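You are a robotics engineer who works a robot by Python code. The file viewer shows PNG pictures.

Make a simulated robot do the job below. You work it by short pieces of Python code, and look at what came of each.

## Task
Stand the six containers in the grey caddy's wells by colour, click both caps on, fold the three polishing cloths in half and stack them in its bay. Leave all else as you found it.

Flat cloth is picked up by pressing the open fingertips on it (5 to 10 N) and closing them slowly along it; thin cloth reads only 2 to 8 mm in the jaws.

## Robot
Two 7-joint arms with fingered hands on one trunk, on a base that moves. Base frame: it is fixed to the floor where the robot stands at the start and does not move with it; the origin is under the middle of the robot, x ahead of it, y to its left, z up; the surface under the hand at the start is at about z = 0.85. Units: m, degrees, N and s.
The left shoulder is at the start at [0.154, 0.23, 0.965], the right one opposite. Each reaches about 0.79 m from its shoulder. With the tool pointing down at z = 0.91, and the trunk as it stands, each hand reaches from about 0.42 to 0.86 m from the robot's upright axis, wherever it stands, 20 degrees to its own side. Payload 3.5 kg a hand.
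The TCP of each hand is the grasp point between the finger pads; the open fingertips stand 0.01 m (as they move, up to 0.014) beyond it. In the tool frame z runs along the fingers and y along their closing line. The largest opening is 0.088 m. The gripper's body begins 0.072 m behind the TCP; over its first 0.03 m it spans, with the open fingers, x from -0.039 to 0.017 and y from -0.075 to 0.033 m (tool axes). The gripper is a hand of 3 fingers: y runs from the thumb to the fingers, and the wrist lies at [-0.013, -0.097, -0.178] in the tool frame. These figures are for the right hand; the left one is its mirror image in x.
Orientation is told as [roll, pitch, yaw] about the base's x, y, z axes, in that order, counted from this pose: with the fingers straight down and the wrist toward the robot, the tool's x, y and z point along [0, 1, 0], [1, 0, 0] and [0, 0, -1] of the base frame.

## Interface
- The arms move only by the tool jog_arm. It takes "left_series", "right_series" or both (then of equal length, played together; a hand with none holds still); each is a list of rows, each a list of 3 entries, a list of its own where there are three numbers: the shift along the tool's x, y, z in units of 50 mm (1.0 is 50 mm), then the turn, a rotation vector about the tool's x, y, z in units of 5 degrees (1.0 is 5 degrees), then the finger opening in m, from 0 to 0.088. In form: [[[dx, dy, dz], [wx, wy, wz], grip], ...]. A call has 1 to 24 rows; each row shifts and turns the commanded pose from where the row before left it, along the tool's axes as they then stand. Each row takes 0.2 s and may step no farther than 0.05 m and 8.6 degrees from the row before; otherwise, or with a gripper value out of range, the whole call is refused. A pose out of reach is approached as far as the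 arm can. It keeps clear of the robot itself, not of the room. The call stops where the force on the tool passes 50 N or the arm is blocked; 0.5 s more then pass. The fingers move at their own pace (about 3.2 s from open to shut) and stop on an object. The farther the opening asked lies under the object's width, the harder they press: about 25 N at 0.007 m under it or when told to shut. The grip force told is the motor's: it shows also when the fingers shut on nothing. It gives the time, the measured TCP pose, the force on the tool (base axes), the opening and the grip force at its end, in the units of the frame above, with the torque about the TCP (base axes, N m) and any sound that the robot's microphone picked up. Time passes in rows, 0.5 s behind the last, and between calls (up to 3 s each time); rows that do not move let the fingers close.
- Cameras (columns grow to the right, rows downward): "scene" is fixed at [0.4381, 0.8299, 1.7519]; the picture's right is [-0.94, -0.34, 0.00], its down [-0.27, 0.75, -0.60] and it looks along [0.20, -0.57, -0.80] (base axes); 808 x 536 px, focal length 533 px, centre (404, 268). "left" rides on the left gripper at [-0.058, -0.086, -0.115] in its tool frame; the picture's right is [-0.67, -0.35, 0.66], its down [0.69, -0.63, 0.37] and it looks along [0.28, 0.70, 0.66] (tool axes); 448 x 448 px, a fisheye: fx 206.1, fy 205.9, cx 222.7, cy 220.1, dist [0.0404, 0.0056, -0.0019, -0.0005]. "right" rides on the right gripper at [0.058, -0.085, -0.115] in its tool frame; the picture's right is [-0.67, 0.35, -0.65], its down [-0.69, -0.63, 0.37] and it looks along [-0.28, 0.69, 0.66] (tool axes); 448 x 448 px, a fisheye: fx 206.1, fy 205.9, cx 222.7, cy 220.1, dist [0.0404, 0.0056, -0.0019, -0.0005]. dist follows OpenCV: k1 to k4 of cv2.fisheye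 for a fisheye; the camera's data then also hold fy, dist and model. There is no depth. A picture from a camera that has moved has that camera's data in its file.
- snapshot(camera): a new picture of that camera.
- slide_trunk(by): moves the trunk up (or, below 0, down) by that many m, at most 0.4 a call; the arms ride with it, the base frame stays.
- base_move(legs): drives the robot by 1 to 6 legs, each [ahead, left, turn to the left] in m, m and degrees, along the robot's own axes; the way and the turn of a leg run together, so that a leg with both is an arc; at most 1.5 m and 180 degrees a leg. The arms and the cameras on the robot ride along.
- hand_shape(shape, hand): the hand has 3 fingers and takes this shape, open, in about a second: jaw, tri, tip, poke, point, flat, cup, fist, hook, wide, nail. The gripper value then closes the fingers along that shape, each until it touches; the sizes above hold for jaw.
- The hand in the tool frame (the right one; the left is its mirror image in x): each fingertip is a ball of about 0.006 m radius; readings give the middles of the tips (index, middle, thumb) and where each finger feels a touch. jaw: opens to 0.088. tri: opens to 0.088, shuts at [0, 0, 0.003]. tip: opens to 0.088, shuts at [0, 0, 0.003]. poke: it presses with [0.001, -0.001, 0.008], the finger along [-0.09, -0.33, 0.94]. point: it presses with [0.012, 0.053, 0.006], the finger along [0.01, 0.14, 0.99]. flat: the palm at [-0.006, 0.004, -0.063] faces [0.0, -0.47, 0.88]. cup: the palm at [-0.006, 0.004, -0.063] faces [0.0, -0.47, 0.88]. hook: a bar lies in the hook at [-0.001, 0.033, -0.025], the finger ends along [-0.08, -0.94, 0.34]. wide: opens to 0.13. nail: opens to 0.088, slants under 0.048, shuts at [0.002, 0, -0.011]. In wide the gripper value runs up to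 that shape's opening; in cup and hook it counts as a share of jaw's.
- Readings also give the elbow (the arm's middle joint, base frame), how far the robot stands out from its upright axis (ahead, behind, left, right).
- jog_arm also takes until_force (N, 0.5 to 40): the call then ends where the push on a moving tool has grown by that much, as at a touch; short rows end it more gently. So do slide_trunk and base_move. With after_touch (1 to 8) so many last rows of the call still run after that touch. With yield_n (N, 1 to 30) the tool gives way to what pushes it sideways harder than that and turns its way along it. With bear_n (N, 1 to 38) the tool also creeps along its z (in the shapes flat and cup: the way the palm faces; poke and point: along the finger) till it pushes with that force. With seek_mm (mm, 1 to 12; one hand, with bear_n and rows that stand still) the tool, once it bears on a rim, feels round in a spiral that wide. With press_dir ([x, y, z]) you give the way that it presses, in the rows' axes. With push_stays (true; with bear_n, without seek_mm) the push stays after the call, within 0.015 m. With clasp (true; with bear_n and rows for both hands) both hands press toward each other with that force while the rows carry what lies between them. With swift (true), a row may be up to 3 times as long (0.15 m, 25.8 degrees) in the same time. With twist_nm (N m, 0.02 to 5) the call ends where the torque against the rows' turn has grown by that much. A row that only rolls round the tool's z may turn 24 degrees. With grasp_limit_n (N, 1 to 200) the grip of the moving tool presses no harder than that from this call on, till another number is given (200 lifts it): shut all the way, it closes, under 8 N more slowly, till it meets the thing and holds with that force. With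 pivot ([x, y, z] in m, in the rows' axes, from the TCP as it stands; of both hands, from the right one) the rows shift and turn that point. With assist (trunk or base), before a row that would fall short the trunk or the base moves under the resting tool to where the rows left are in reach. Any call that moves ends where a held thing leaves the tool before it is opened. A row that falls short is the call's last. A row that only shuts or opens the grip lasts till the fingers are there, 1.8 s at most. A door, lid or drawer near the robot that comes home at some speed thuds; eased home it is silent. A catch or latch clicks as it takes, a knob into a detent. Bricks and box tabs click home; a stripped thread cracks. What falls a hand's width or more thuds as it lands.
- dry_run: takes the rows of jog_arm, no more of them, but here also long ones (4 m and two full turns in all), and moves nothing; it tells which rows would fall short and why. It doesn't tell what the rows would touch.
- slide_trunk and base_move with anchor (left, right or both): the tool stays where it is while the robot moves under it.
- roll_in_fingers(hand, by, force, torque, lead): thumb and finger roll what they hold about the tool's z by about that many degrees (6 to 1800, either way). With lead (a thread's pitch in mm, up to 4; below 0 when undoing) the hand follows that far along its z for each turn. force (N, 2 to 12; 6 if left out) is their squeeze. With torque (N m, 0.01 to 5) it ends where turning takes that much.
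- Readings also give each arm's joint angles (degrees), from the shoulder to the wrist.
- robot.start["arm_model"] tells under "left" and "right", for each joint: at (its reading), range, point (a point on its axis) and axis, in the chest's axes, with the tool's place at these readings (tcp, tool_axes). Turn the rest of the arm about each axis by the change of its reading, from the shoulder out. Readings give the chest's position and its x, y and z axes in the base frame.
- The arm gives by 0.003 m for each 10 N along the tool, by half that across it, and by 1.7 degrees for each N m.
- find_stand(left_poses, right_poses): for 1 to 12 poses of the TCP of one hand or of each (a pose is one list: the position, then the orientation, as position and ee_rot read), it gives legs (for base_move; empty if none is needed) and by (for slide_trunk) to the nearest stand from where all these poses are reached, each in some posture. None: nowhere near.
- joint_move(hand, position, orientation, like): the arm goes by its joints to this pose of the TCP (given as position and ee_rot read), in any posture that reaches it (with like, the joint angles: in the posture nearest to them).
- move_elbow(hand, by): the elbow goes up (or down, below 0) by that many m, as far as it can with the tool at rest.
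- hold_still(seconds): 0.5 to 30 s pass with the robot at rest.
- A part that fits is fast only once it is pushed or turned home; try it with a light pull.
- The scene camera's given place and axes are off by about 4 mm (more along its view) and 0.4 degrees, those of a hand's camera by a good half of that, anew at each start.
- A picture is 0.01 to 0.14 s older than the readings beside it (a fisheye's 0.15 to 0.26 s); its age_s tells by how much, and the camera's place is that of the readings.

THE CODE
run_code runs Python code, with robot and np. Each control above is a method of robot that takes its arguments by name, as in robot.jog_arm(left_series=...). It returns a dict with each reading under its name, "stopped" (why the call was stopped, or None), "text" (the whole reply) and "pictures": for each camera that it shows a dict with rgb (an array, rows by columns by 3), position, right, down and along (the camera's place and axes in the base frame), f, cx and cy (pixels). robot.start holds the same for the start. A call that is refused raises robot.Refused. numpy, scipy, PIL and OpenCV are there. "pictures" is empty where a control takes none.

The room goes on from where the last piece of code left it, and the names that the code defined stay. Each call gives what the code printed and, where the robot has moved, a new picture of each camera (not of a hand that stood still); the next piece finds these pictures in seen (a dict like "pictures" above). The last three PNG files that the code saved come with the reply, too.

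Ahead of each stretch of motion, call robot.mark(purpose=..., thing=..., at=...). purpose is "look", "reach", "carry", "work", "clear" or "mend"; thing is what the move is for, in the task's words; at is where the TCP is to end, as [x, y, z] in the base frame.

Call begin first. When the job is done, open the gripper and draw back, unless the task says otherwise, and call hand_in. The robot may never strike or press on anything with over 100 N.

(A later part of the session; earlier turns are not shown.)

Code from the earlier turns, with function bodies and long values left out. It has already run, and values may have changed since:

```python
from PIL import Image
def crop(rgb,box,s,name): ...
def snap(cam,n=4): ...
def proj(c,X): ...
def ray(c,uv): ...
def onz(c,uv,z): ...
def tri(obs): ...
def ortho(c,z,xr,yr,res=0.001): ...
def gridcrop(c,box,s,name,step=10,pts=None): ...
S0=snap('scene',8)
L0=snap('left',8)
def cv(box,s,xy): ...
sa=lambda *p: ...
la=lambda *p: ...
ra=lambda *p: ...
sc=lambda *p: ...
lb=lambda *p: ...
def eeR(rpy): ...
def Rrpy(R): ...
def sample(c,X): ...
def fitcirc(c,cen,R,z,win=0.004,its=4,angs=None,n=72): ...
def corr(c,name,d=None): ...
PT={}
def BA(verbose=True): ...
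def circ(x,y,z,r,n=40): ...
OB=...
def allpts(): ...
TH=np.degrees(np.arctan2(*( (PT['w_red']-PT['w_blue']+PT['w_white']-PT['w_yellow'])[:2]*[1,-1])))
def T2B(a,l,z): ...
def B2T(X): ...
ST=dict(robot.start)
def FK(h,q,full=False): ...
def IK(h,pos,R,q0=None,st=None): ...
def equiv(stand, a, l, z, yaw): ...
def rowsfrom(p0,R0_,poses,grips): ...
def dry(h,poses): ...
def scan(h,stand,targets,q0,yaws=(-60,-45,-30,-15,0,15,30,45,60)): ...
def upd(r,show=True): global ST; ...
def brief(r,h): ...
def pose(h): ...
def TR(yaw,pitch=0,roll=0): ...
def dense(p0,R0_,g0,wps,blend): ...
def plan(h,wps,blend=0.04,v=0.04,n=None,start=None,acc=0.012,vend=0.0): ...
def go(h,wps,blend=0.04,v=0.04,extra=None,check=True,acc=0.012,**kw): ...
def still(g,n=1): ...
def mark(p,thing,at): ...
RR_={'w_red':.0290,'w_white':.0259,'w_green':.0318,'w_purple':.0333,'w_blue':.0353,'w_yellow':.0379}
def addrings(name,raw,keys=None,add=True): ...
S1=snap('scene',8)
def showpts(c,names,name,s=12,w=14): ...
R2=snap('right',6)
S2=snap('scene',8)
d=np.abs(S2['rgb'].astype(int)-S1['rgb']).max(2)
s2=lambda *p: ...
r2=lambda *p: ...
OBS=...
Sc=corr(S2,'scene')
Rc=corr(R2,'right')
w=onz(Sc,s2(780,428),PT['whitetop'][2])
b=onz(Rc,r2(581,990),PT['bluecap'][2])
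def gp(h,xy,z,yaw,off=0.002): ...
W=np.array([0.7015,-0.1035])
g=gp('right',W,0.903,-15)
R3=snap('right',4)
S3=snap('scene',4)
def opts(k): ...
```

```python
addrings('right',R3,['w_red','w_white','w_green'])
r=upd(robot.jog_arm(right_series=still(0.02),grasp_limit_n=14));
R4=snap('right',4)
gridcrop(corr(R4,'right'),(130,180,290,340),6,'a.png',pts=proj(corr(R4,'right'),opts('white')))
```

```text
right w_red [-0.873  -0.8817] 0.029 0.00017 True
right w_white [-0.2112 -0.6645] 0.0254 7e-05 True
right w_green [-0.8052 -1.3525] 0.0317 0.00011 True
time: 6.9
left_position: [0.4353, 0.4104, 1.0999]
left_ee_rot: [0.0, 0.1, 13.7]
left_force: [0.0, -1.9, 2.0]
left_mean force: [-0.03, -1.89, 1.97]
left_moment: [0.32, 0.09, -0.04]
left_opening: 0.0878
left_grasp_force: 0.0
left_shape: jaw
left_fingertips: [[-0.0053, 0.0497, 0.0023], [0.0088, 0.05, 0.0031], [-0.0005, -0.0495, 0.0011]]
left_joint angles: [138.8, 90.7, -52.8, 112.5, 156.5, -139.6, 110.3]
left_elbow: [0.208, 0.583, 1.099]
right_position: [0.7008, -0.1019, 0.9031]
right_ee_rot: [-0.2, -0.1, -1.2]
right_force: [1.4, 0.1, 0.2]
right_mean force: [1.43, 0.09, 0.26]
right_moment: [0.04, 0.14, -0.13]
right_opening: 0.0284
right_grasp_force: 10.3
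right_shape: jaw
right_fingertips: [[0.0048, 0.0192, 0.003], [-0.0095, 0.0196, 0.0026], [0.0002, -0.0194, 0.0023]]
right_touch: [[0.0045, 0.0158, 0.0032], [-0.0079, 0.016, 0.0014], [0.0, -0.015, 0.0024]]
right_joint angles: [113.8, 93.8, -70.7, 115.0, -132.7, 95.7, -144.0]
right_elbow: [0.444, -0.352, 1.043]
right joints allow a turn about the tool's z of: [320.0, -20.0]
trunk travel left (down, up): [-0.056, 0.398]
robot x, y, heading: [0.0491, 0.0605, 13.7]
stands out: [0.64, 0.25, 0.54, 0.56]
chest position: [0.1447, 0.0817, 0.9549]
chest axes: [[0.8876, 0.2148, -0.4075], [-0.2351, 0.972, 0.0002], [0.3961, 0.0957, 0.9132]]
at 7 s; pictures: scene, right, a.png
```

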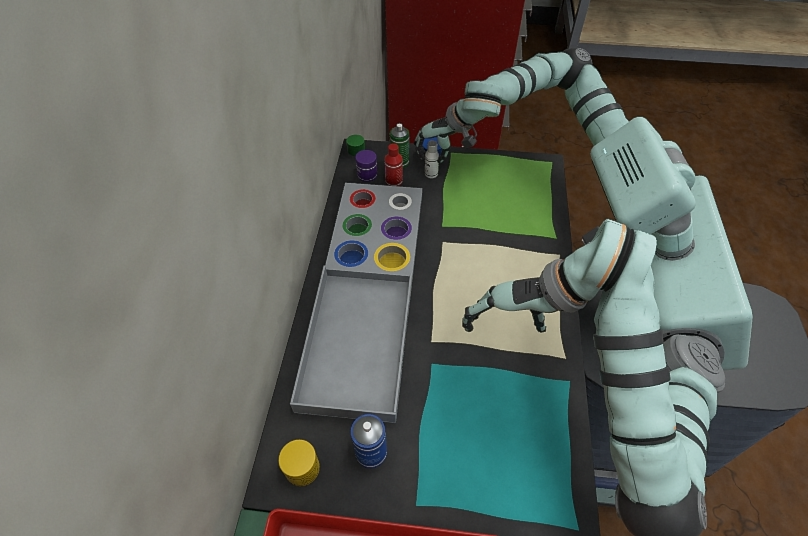

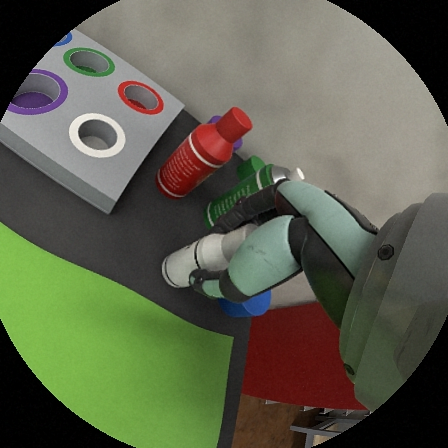

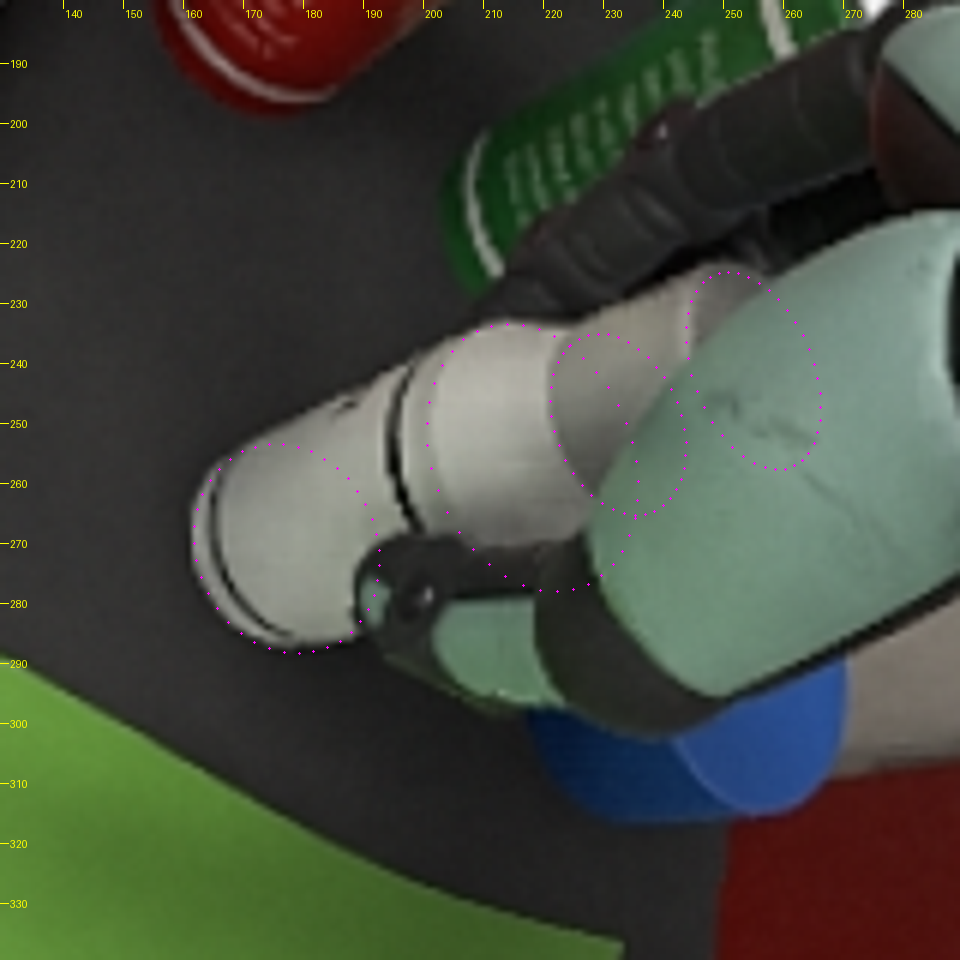

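```python
def inhand(h,X):
    p,R=pose(h);return R.T@(np.array(X)-p)
def tcpfor(off,X,R): return np.array(X)-R@off
ZT=0.853
off=inhand('right',[*W,ZT]);print(off)
R=TR(-15);p,_=pose('right')
tgt=tcpfor(off,[*PT['w_white'][:2],0.887],R)
mark('carry','white container',tgt-[0,0,0.03])
r=go('right',[(p+[0,0,0.055],R,0.02),(T2B(.685,-.18,.96),R,0.02),(tgt+[0,0,0.018],R,0.02),(tgt,R,0.02)],blend=0.03,v=0.035)
def heldpts(h,off,prof):
    p,R=pose(h);b=p+R@off
    return np.concatenate([b+(circ(0,0,0,r_)[:,[0,1,2]]+[0,0,-(z-ZT)])@R.T for z,r_ in prof])
def look(h,off,prof,well,box=(120,170,290,340),sbox=None):
    raw=snap(h,4);c=corr(raw,h);sr=snap('scene',4);s=corr(sr,'scene')
    X=np.concatenate([heldpts(h,off,prof),circ(*PT[well],RR_[well],80)])
    if h=='left': box=(448-box[2],box[1],448-box[0],box[3])
    gridcrop(c,box,6,'a.png',pts=proj(c,X))
    u,v=proj(s,PT[well])[0].astype(int);gridcrop(s,(u-45,v-65,u+45,v+25),10,'b.png',pts=proj(s,X))
    p,R=pose(h);print('bottom - well',(p+R@off-PT[well])*1000)
    return raw,sr
R5,S5=look('right',off,OB['white'][2],'w_white')
```

```text
[-0.0014  0.0006  0.0501]
t 9.1 stop None right T [ 0.717  -0.1406  0.937 ] rot [  0.    0.3 -14.6] F [0.7, 0.6, 1.1] open 0.0261 gf 13.9 q [123.7, 67.6, -73.2, 97.3, -140.3, 107.8, -143.3]
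   > right_touch: [[0.0034, 0.0163, 0.0028], [-0.0088, 0.0159, 0.003], [-0.0003, -0.0133, 0.0021]]
   > right joints allow a turn about the tool's z of: [100.0, -30.0]
   rows 9 err [-0.0005  0.0005 -0.0001]
bottom - well [-0.7463  0.5358  7.2445]
at 9 s; pictures: scene, right, a.png, b.png
```

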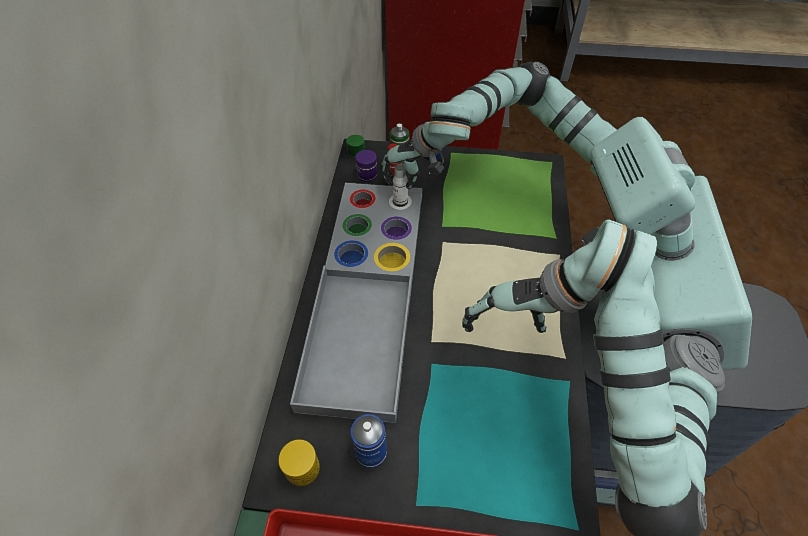

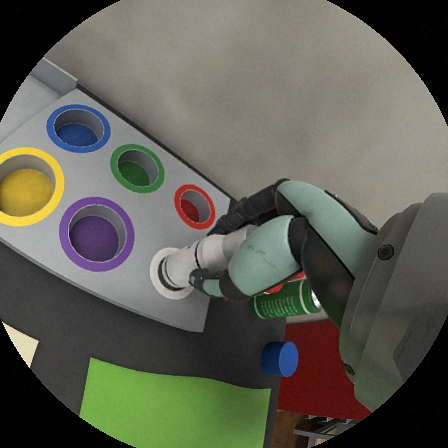

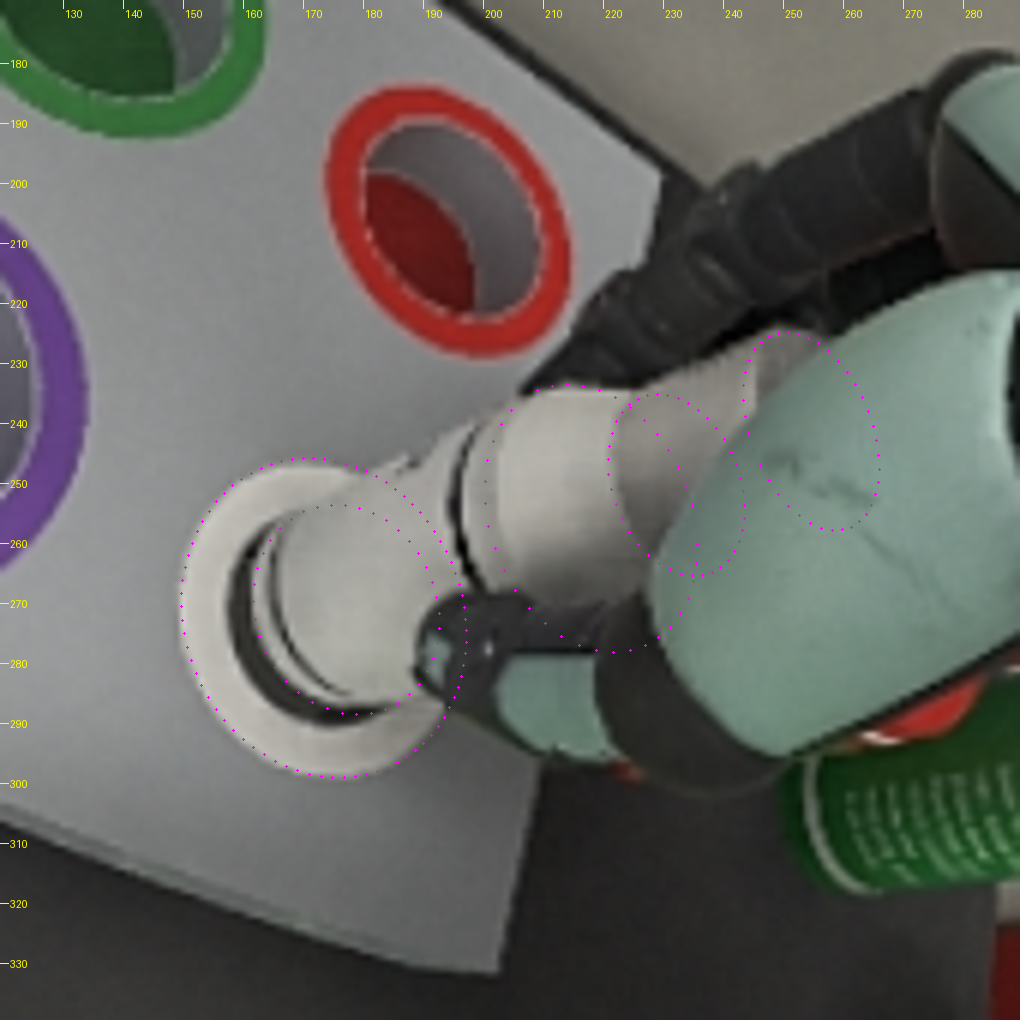

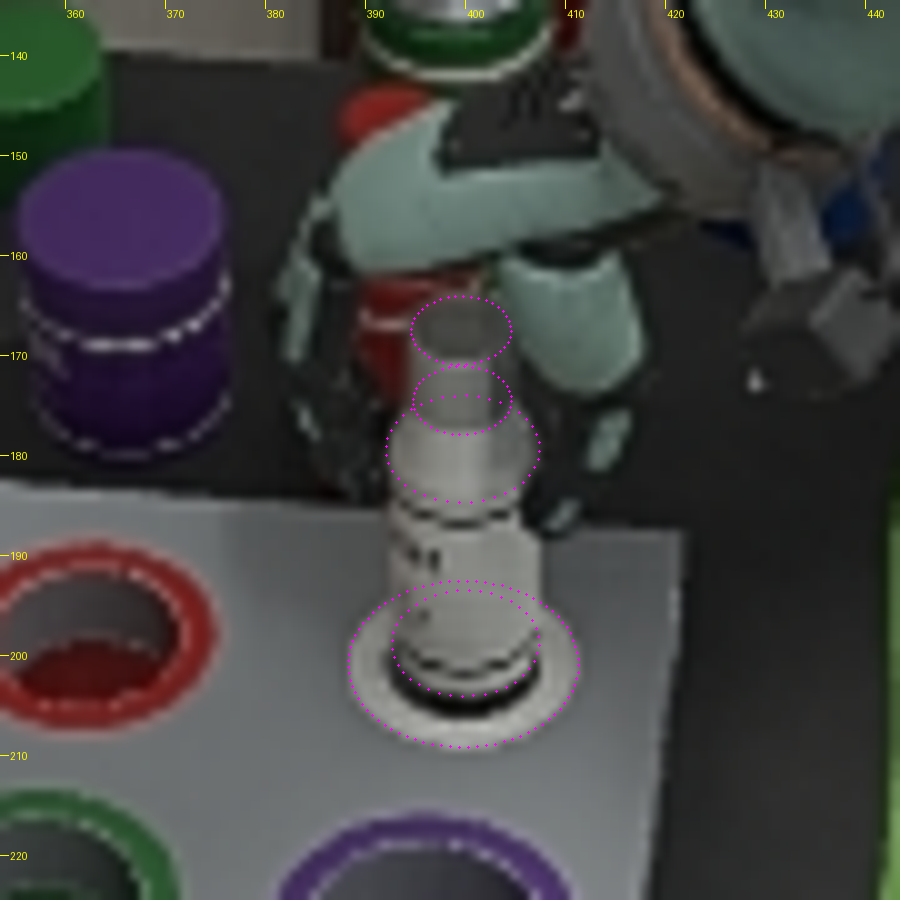

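```python
addrings('right',R5,['w_red','w_green','w_purple','w_blue'])
def insert(h,off,well,grip,zb=0.852,f=6,dxy=(0,0)):
    p,R=pose(h);yaw=Rrpy(R)[2]-TH;R1=TR(yaw)
    xy=PT[well][:2]+np.array(dxy)
    poses=[(tcpfor(off,[*xy,z],R1),R1) for z in (0.884,0.879,0.872,0.865,0.860,0.856,zb)]
    rows=rowsfrom(p,R,poses,[grip]*len(poses))
    r=upd(robot.jog_arm(**{h+'_series':rows},until_force=f),False);brief(r,h)
    p,R=pose(h);print('bottom',p+R@off,(p+R@off-PT[well])*1000);return r
r=insert('right',off,'w_white',0.02)
```

```text
right w_red [-1.611   0.3343] 0.0291 0.00012 True
right w_green [-1.5738 -0.2129] 0.0316 0.00011 True
right w_purple [-0.8068 -0.1654] 0.0331 6e-05 True
right w_blue [-1.3516 -0.8164] 0.0351 0.0001 True
t 11.5 stop stopped in row 7 (right hand): the force on the tool changed by as much as was asked; the commanded pose now lies on the row's line, as far along as the tool got right T [ 0.7179 -0.1408  0.9076] rot [  0.1  -0.2 -14.5] F [2.4, 0.8, 1.0] open 0.0254 gf 14.0 q [120.0, 68.0, -73.4, 100.2, -141.8, 104.6, -139.2]
   > right_touch: [[0.0041, 0.0155, 0.0019], [-0.0084, 0.015, 0.0033], [0.0006, -0.0152, 0.0024]]
   > right joints allow a turn about the tool's z of: [110.0, -40.0]
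   > stopped in row 7 (right hand): the force on the tool changed by as much as was asked; the commanded pose now lies on the row's line, as far along as the tool got
bottom [0.7315 0.0337 0.8575] [  0.5945   0.6186 -22.1526]
at 11 s; pictures: scene, right
```

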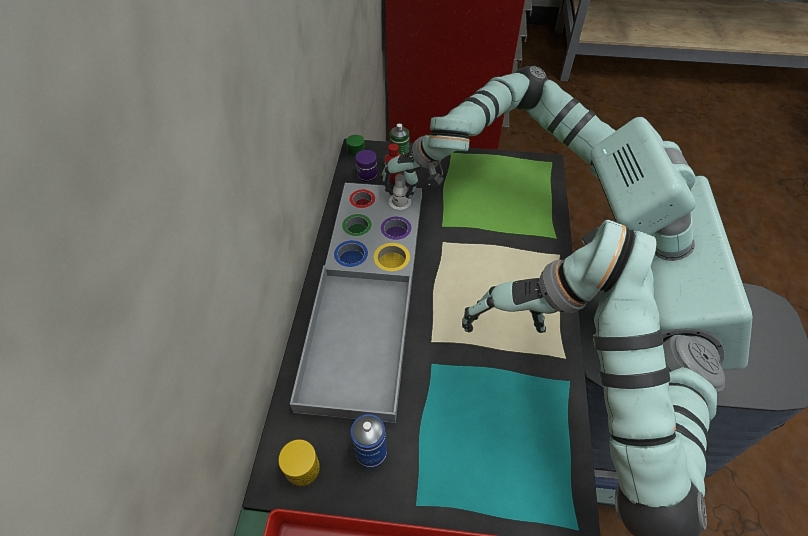

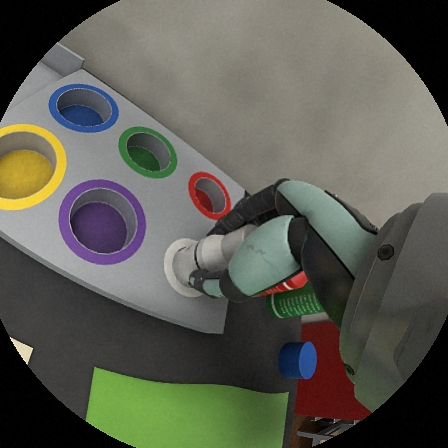

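```python
BA(False)
for k in RR_: print(k,PT[k])
print(PT['redtop'],PT['gnoz'],PT['ptop'])
def release(h,g,thing):
    p,R=pose(h);mark('clear',thing,p+[0,0,0.07])
    r=upd(robot.jog_arm(**{h+'_series':still(g)}),False);print('released',r[h+'_opening'],r[h+'_force'],r['stopped'])
release('right',0.05,'white container')
p,R=pose('right')
RD=PT['redtop'][:2].copy();g=gp('right',RD,0.917,-15)
mark('reach','red container',g)
r=go('right',[([p[0],p[1],0.992],TR(-15),0.054),([g[0],g[1],0.985],TR(-15),0.054)],blend=0.025,v=0.035)
def lookobj(h,k,box=(120,170,290,340)):
    raw=snap(h,4);c=corr(raw,h);sr=snap('scene',4);s=corr(sr,'scene')
    X=opts(k)
    if h=='left': box=(448-box[2],box[1],448-box[0],box[3])
    gridcrop(c,box,6,'a.png',pts=proj(c,X))
    u,v=proj(s,X[0])[0].astype(int);gridcrop(s,(u-45,v-65,u+45,v+25),10,'b.png',pts=proj(s,X))
    return raw,sr
OB['red']=(*RD,[(.853,.0195),(.926,.0195),(.941,.0113),(PT['redtop'][2],.0113)])
R6,S6=lookobj('right','red')
```

```text
rms 0.39946719290094057 max 1.4385155732092985
scene [ 0.001  -0.0011  0.0074] [-0.2079  0.117   0.0179]
left [0.001  0.0008 0.0012] [-0.1172  0.1479 -0.0405]
right [0.0029 0.001  0.0011] [ 0.2901  0.281  -0.1103]
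w_red [0.8144 0.0538 0.8791]
w_white [0.7311 0.033  0.8791]
w_green [0.7953 0.1312 0.8791]
w_purple [0.7118 0.1105 0.8791]
w_blue [0.7761 0.2087 0.8791]
w_yellow [0.6928 0.188  0.8791]
[ 0.7756 -0.0446  0.9604] [ 0.7856 -0.1136  0.9665] [ 0.8451 -0.0468  0.9097]
released 0.0488 [2.1, 0.6, -1.4] None
t 14.8 stop None right T [ 0.7433 -0.2275  0.985 ] rot [ -0.2   0.  -15. ] F [0.9, 1.8, -2.1] open 0.0531 gf 0.1 q [127.1, 74.0, -74.4, 85.4, -134.5, 104.3, -158.7]
   > right joints allow a turn about the tool's z of: [90.0, -20.0]
   rows 8 err [ 0.0005 -0.0005  0.    ]
at 15 s; pictures: scene, right, a.png, b.png
```

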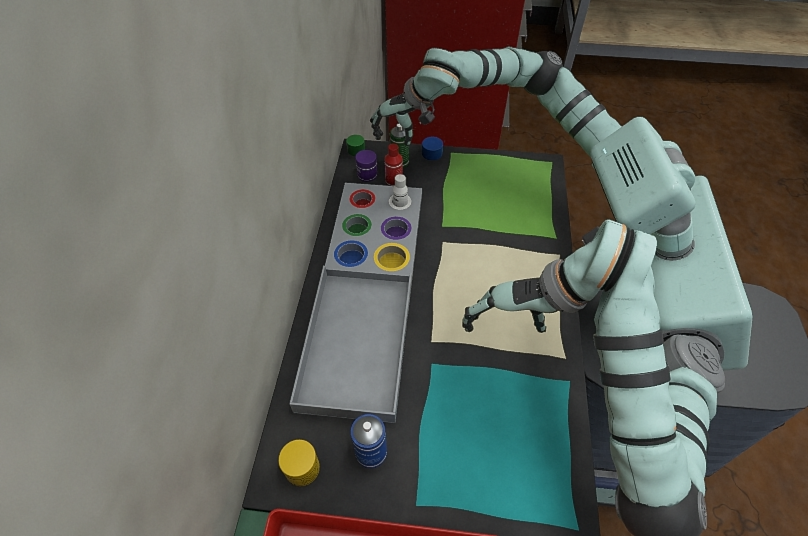

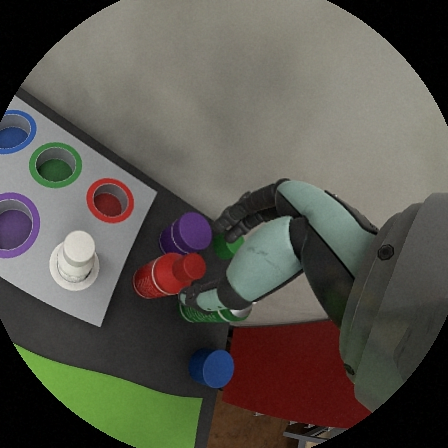

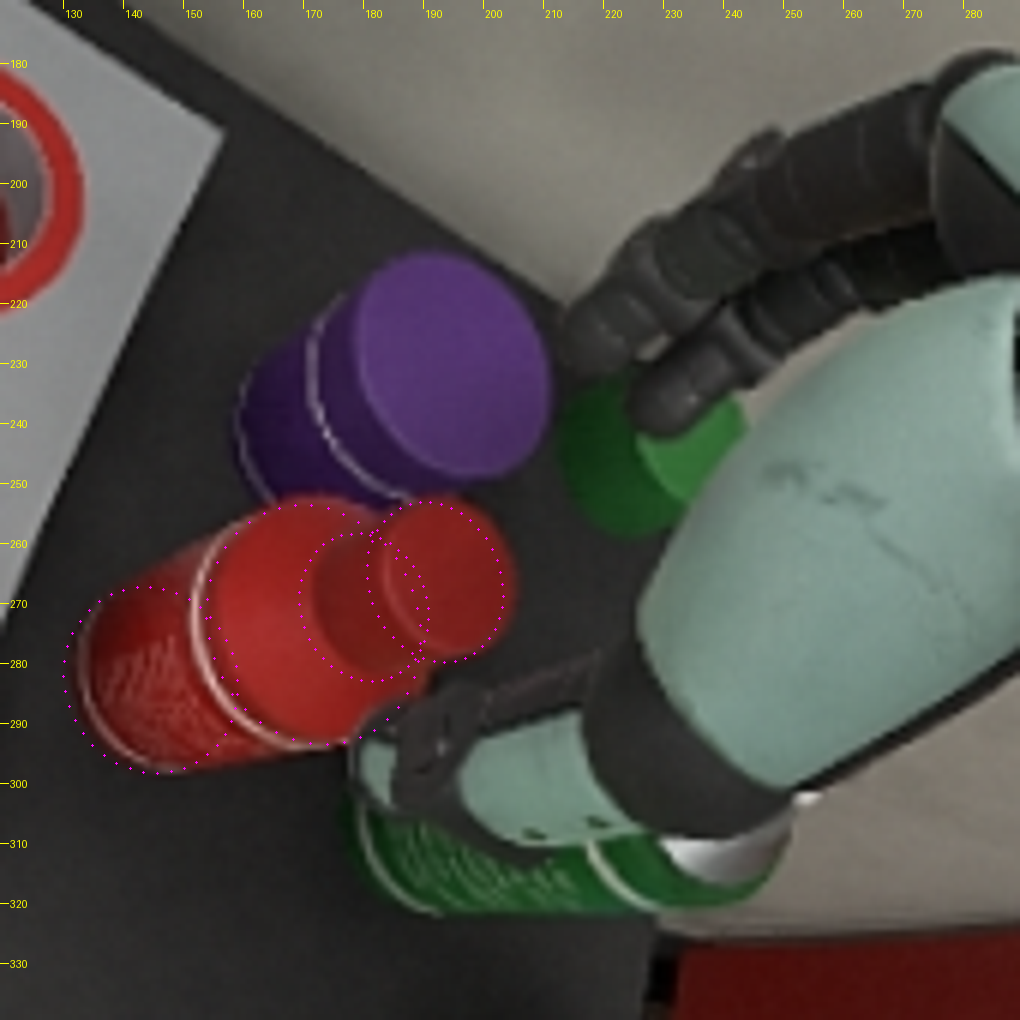

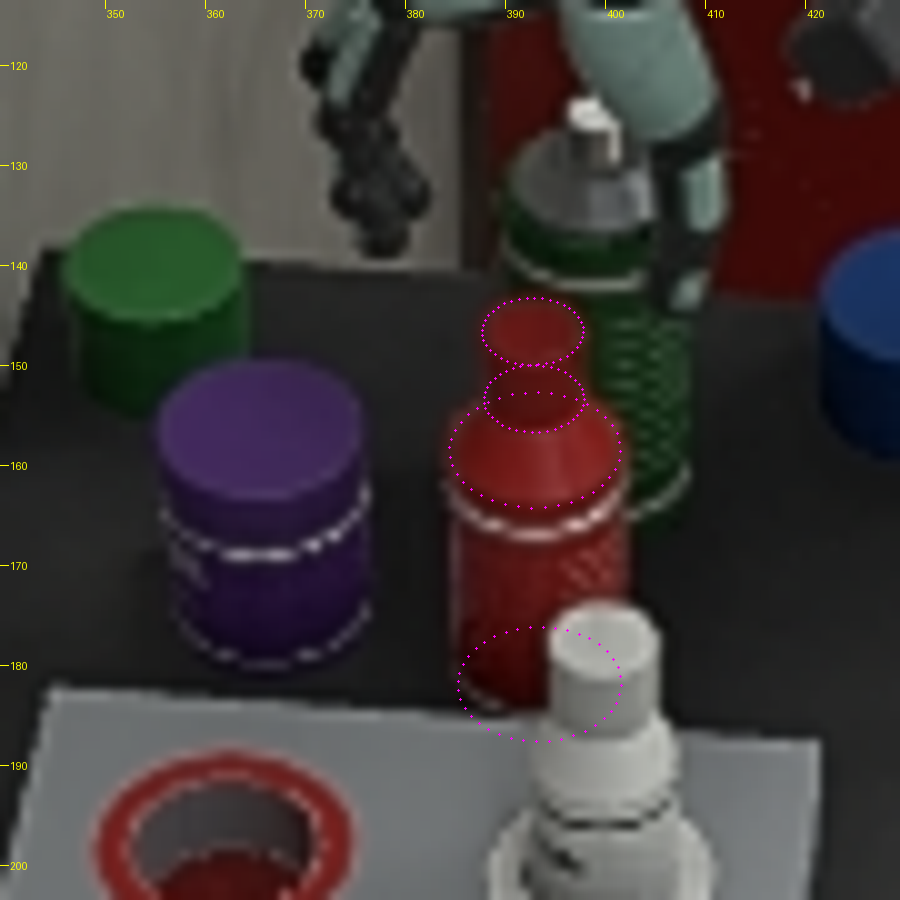

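```python
addrings('right',R6,['w_red','w_green'])
def addcirc(name,raw,k,rad,sig=0.3,win=0.003,angs=None,guess=None):
    c=corr(raw,name);g=PT[k] if guess is None else guess
    cen,R,e=fitcirc(c,g,rad,g[2],win=win,angs=angs);print(k,cen,R,e)
    OBS.append((name,raw,k,proj(c,[*cen,g[2]])[0],sig))
addcirc('right',R6,'redtop',.0113,win=.0025);addcirc('right',R6,'ptop',.025)
BA(False);print(PT['redtop'],PT['ptop'],PT['w_red'])
RD=PT['redtop'][:2].copy();g=gp('right',RD,0.917,-15)
r=go('right',[(g,TR(-15),0.054)],v=0.03,extra=still(0.02),grasp_limit_n=14)
OB['red']=(*RD,[(.853,.0195),(.926,.0195),(.941,.0113),(PT['redtop'][2],.0113)])
R7,S7=lookobj('right','red')
```

```text
right w_red [ 2.1344 -0.3606] 0.0294 8e-05 True
right w_green [ 2.0706 -0.3407] 0.0319 0.00011 True
redtop [ 0.7777 -0.0459] 0.011334560214375655 8.011601943404018e-05
ptop [ 0.848  -0.0468] 0.02446741053945448 0.0001665365782723225
rms 0.4319609729258571 max 1.7053011049441538
scene [ 0.0011 -0.0012  0.0055] [-0.2301  0.0799  0.0392]
left [0.001  0.0008 0.0012] [-0.1086  0.106  -0.0456]
right [0.0027 0.0011 0.0013] [ 0.2728  0.3258 -0.0841]
[ 0.7764 -0.0451  0.9602] [ 0.8461 -0.0463  0.9099] [0.8154 0.0537 0.8787]
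t 17.3 stop None right T [ 0.7433 -0.2272  0.9166] rot [  0.2   0.2 -15.1] F [1.1, 0.4, 0.1] open 0.033 gf 14.3 q [118.0, 76.0, -73.5, 93.0, -135.4, 96.7, -149.2]
   > right_touch: [[0.0043, 0.0182, 0.0033], [-0.0081, 0.0192, 0.0032], [0.0003, -0.0196, 0.0018]]
   > right joints allow a turn about the tool's z of: [100.0, -20.0]
   rows 6 err [-0.0003  0.0003 -0.0004]
at 17 s; pictures: scene, right, a.png, b.png
```

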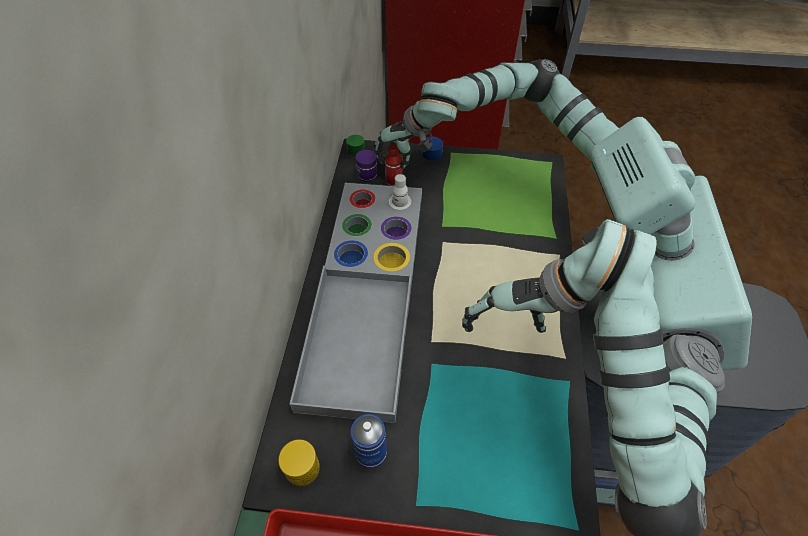

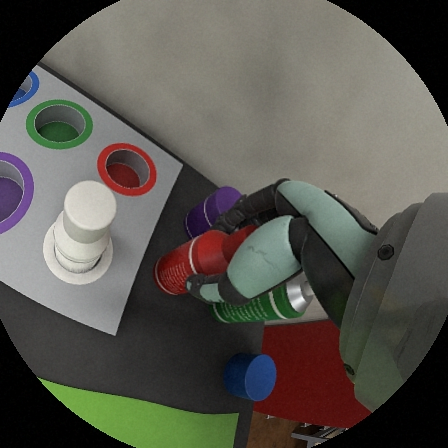

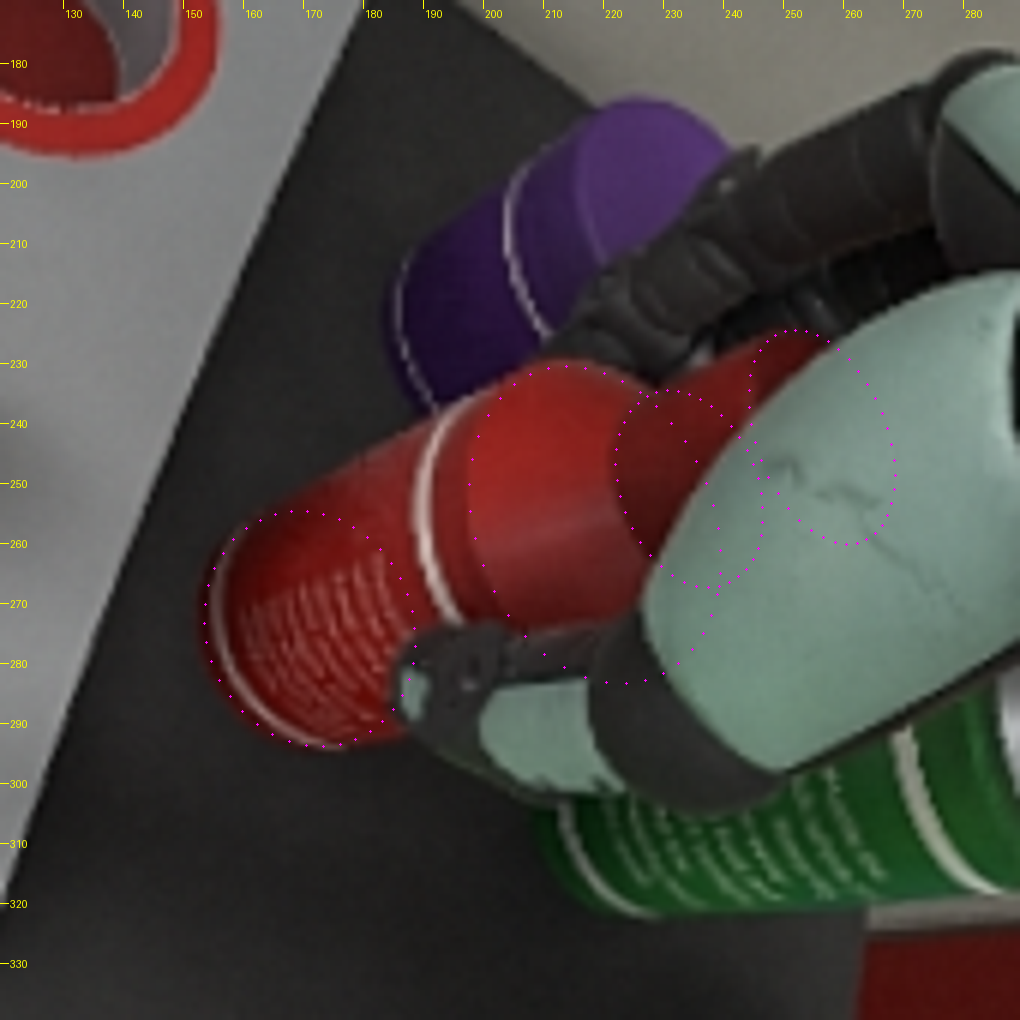

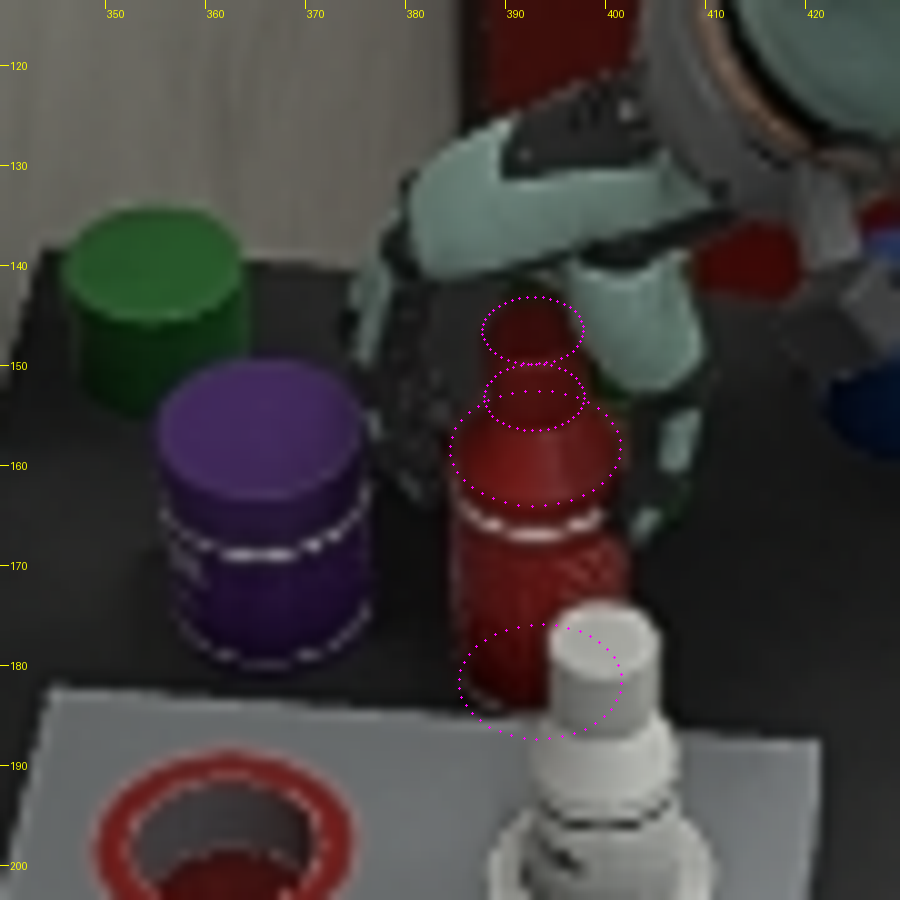

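```python
ZT=0.8522
for k in OB: OB[k]=(OB[k][0],OB[k][1],[(ZT,OB[k][2][0][1])]+OB[k][2][1:])
off=inhand('right',[*RD,ZT]);print(off)
R=TR(-18);p,_=pose('right')
tgt=tcpfor(off,[*PT['w_red'][:2],0.887],R)
mark('carry','red container',tgt-[0,0,0.03])
r=go('right',[([p[0],p[1],0.978],TR(-15),0.02),([tgt[0],tgt[1],0.978],R,0.02),(tgt,R,0.02)],blend=0.025,v=0.035)
R8,S8=look('right',off,OB['red'][2],'w_red')
```

```text
[-0.0026  0.0006  0.0644]
t 19.4 stop None right T [ 0.8044 -0.1401  0.9514] rot [ -0.2  -0.2 -18.2] F [1.8, -0.8, -1.0] open 0.0323 gf 13.8 q [127.0, 54.5, -77.9, 68.7, -138.3, 101.2, -151.4]
   > right_touch: [[0.004, 0.0175, 0.0034], [-0.0071, 0.0188, 0.0025], [-0.0001, -0.0183, 0.0014]]
   > right joints allow a turn about the tool's z of: [50.0, -20.0]
   rows 8 err [-0.0004  0.0001  0.    ]
bottom - well [-0.2118 -0.1361  8.3608]
at 19 s; pictures: scene, right, a.png, b.png
```

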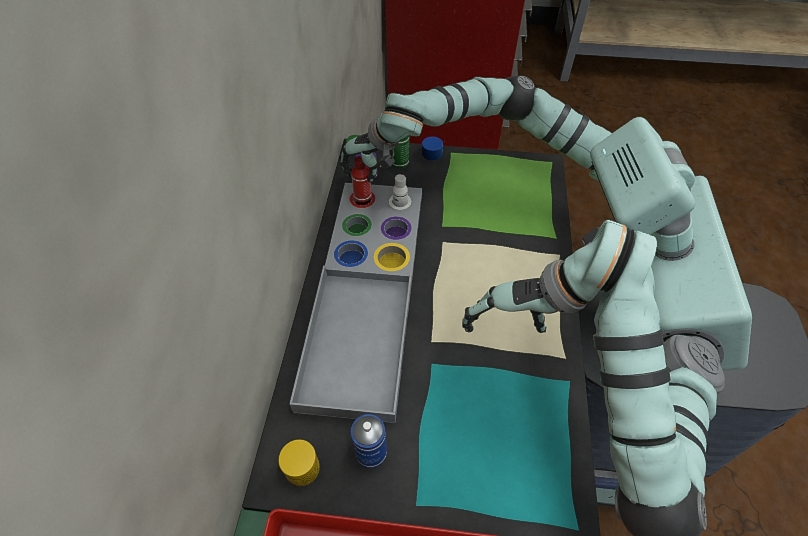

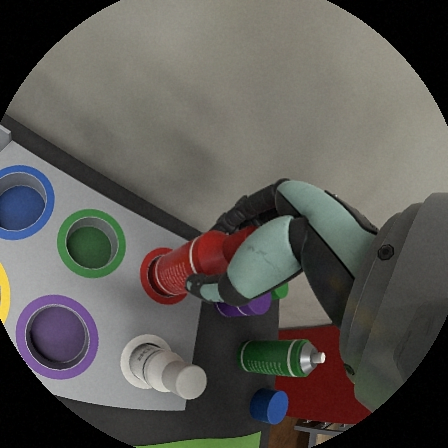

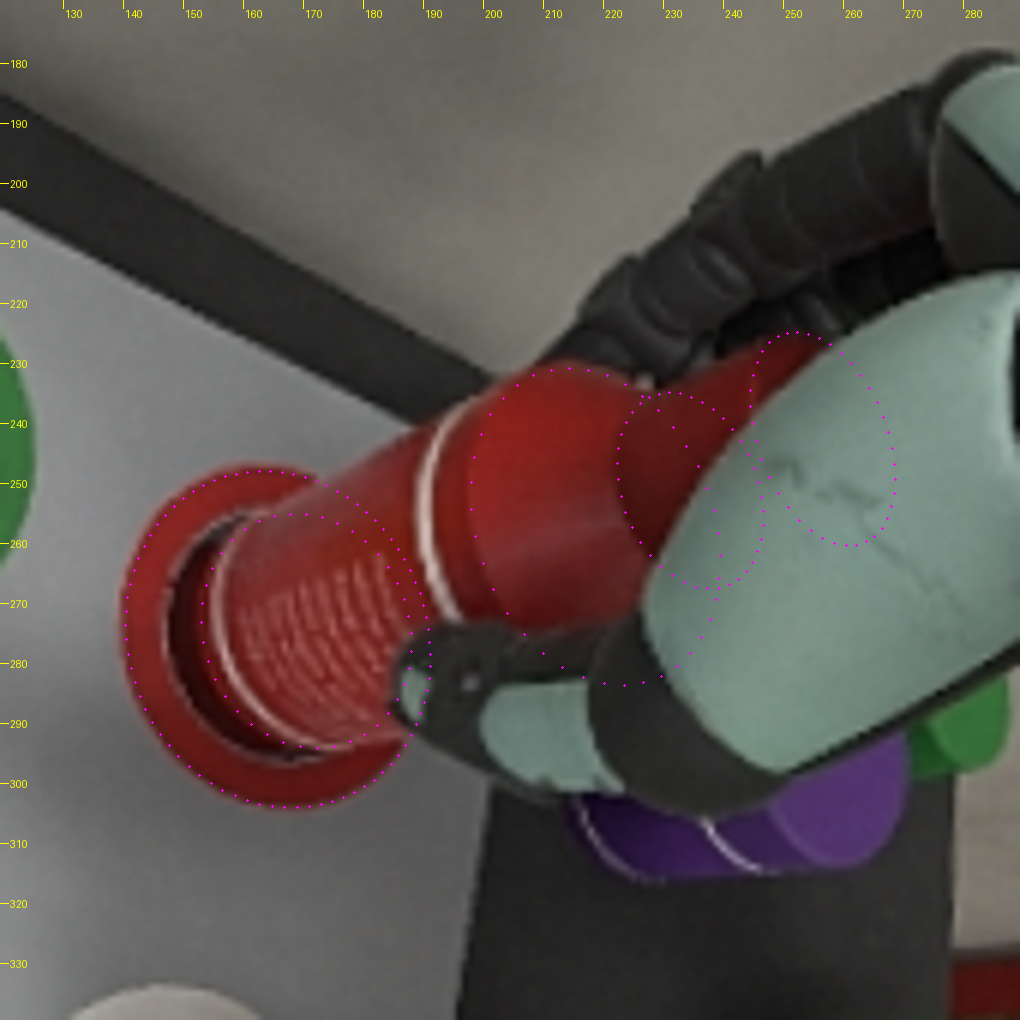

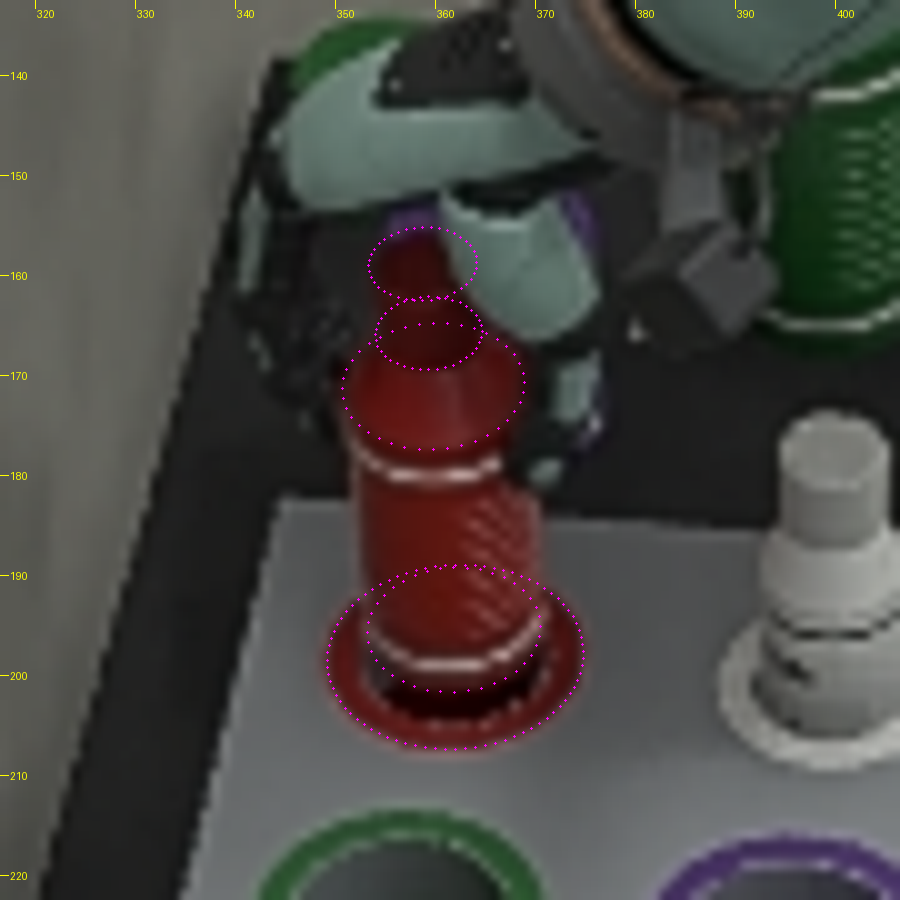

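```python
addrings('right',R8,['w_green','w_purple'])
r=insert('right',off,'w_red',0.02,zb=0.851)
p,R=pose('right');assert (p+R@off)[2]<0.861
release('right',0.056,'red container')
PU=PT['ptop'][:2].copy();g=gp('right',PU,0.899,-25)
mark('reach','purple container',g)
r=go('right',[([p[0],p[1],0.995],TR(-18),0.056),([g[0],g[1],0.99],TR(-25),0.064),([g[0],g[1],0.945],TR(-25),0.064)],blend=0.025,v=0.035)
OB['purple']=(*PU,[(ZT,.0238),(PT['ptop'][2],.0245)])
R9,S9=lookobj('right','purple')
```

```text
right w_green [0.0358 0.7216] 0.0319 6e-05 True
right w_purple [0.1672 0.794 ] 0.0335 8e-05 True
t 21.6 stop stopped in row 7 (right hand): the force on the tool changed by as much as was asked; the commanded pose now lies on the row's line, as far along as the tool got right T [ 0.8049 -0.1398  0.9213] rot [  0.2   0.  -18.2] F [0.4, -0.1, -0.4] open 0.0323 gf 14.1 q [123.6, 55.2, -77.7, 71.8, -138.7, 98.4, -147.4]
   > right_touch: [[0.0036, 0.0181, 0.0028], [-0.0071, 0.0184, 0.0026], [0.0, -0.019, 0.0021]]
   > right joints allow a turn about the tool's z of: [60.0, -30.0]
   > stopped in row 7 (right hand): the force on the tool changed by as much as was asked; the commanded pose now lies on the row's line, as far along as the tool got
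bottom [0.8154 0.0544 0.8569] [ -0.0013   0.7294 -21.7594]
released 0.0551 [0.6, -0.2, -0.9] None
t 25.3 stop None right T [ 0.8114 -0.2459  0.9448] rot [  0.1  -0.1 -24.6] F [0.4, -0.7, -0.8] open 0.0624 gf 0.0 q [124.8, 64.0, -80.1, 66.9, -135.4, 96.8, -153.9]
   > right joints allow a turn about the tool's z of: [50.0, -20.0]
   rows 9 err [ 0.0002 -0.0003 -0.0002]
at 25 s; pictures: scene, right, a.png, b.png
```

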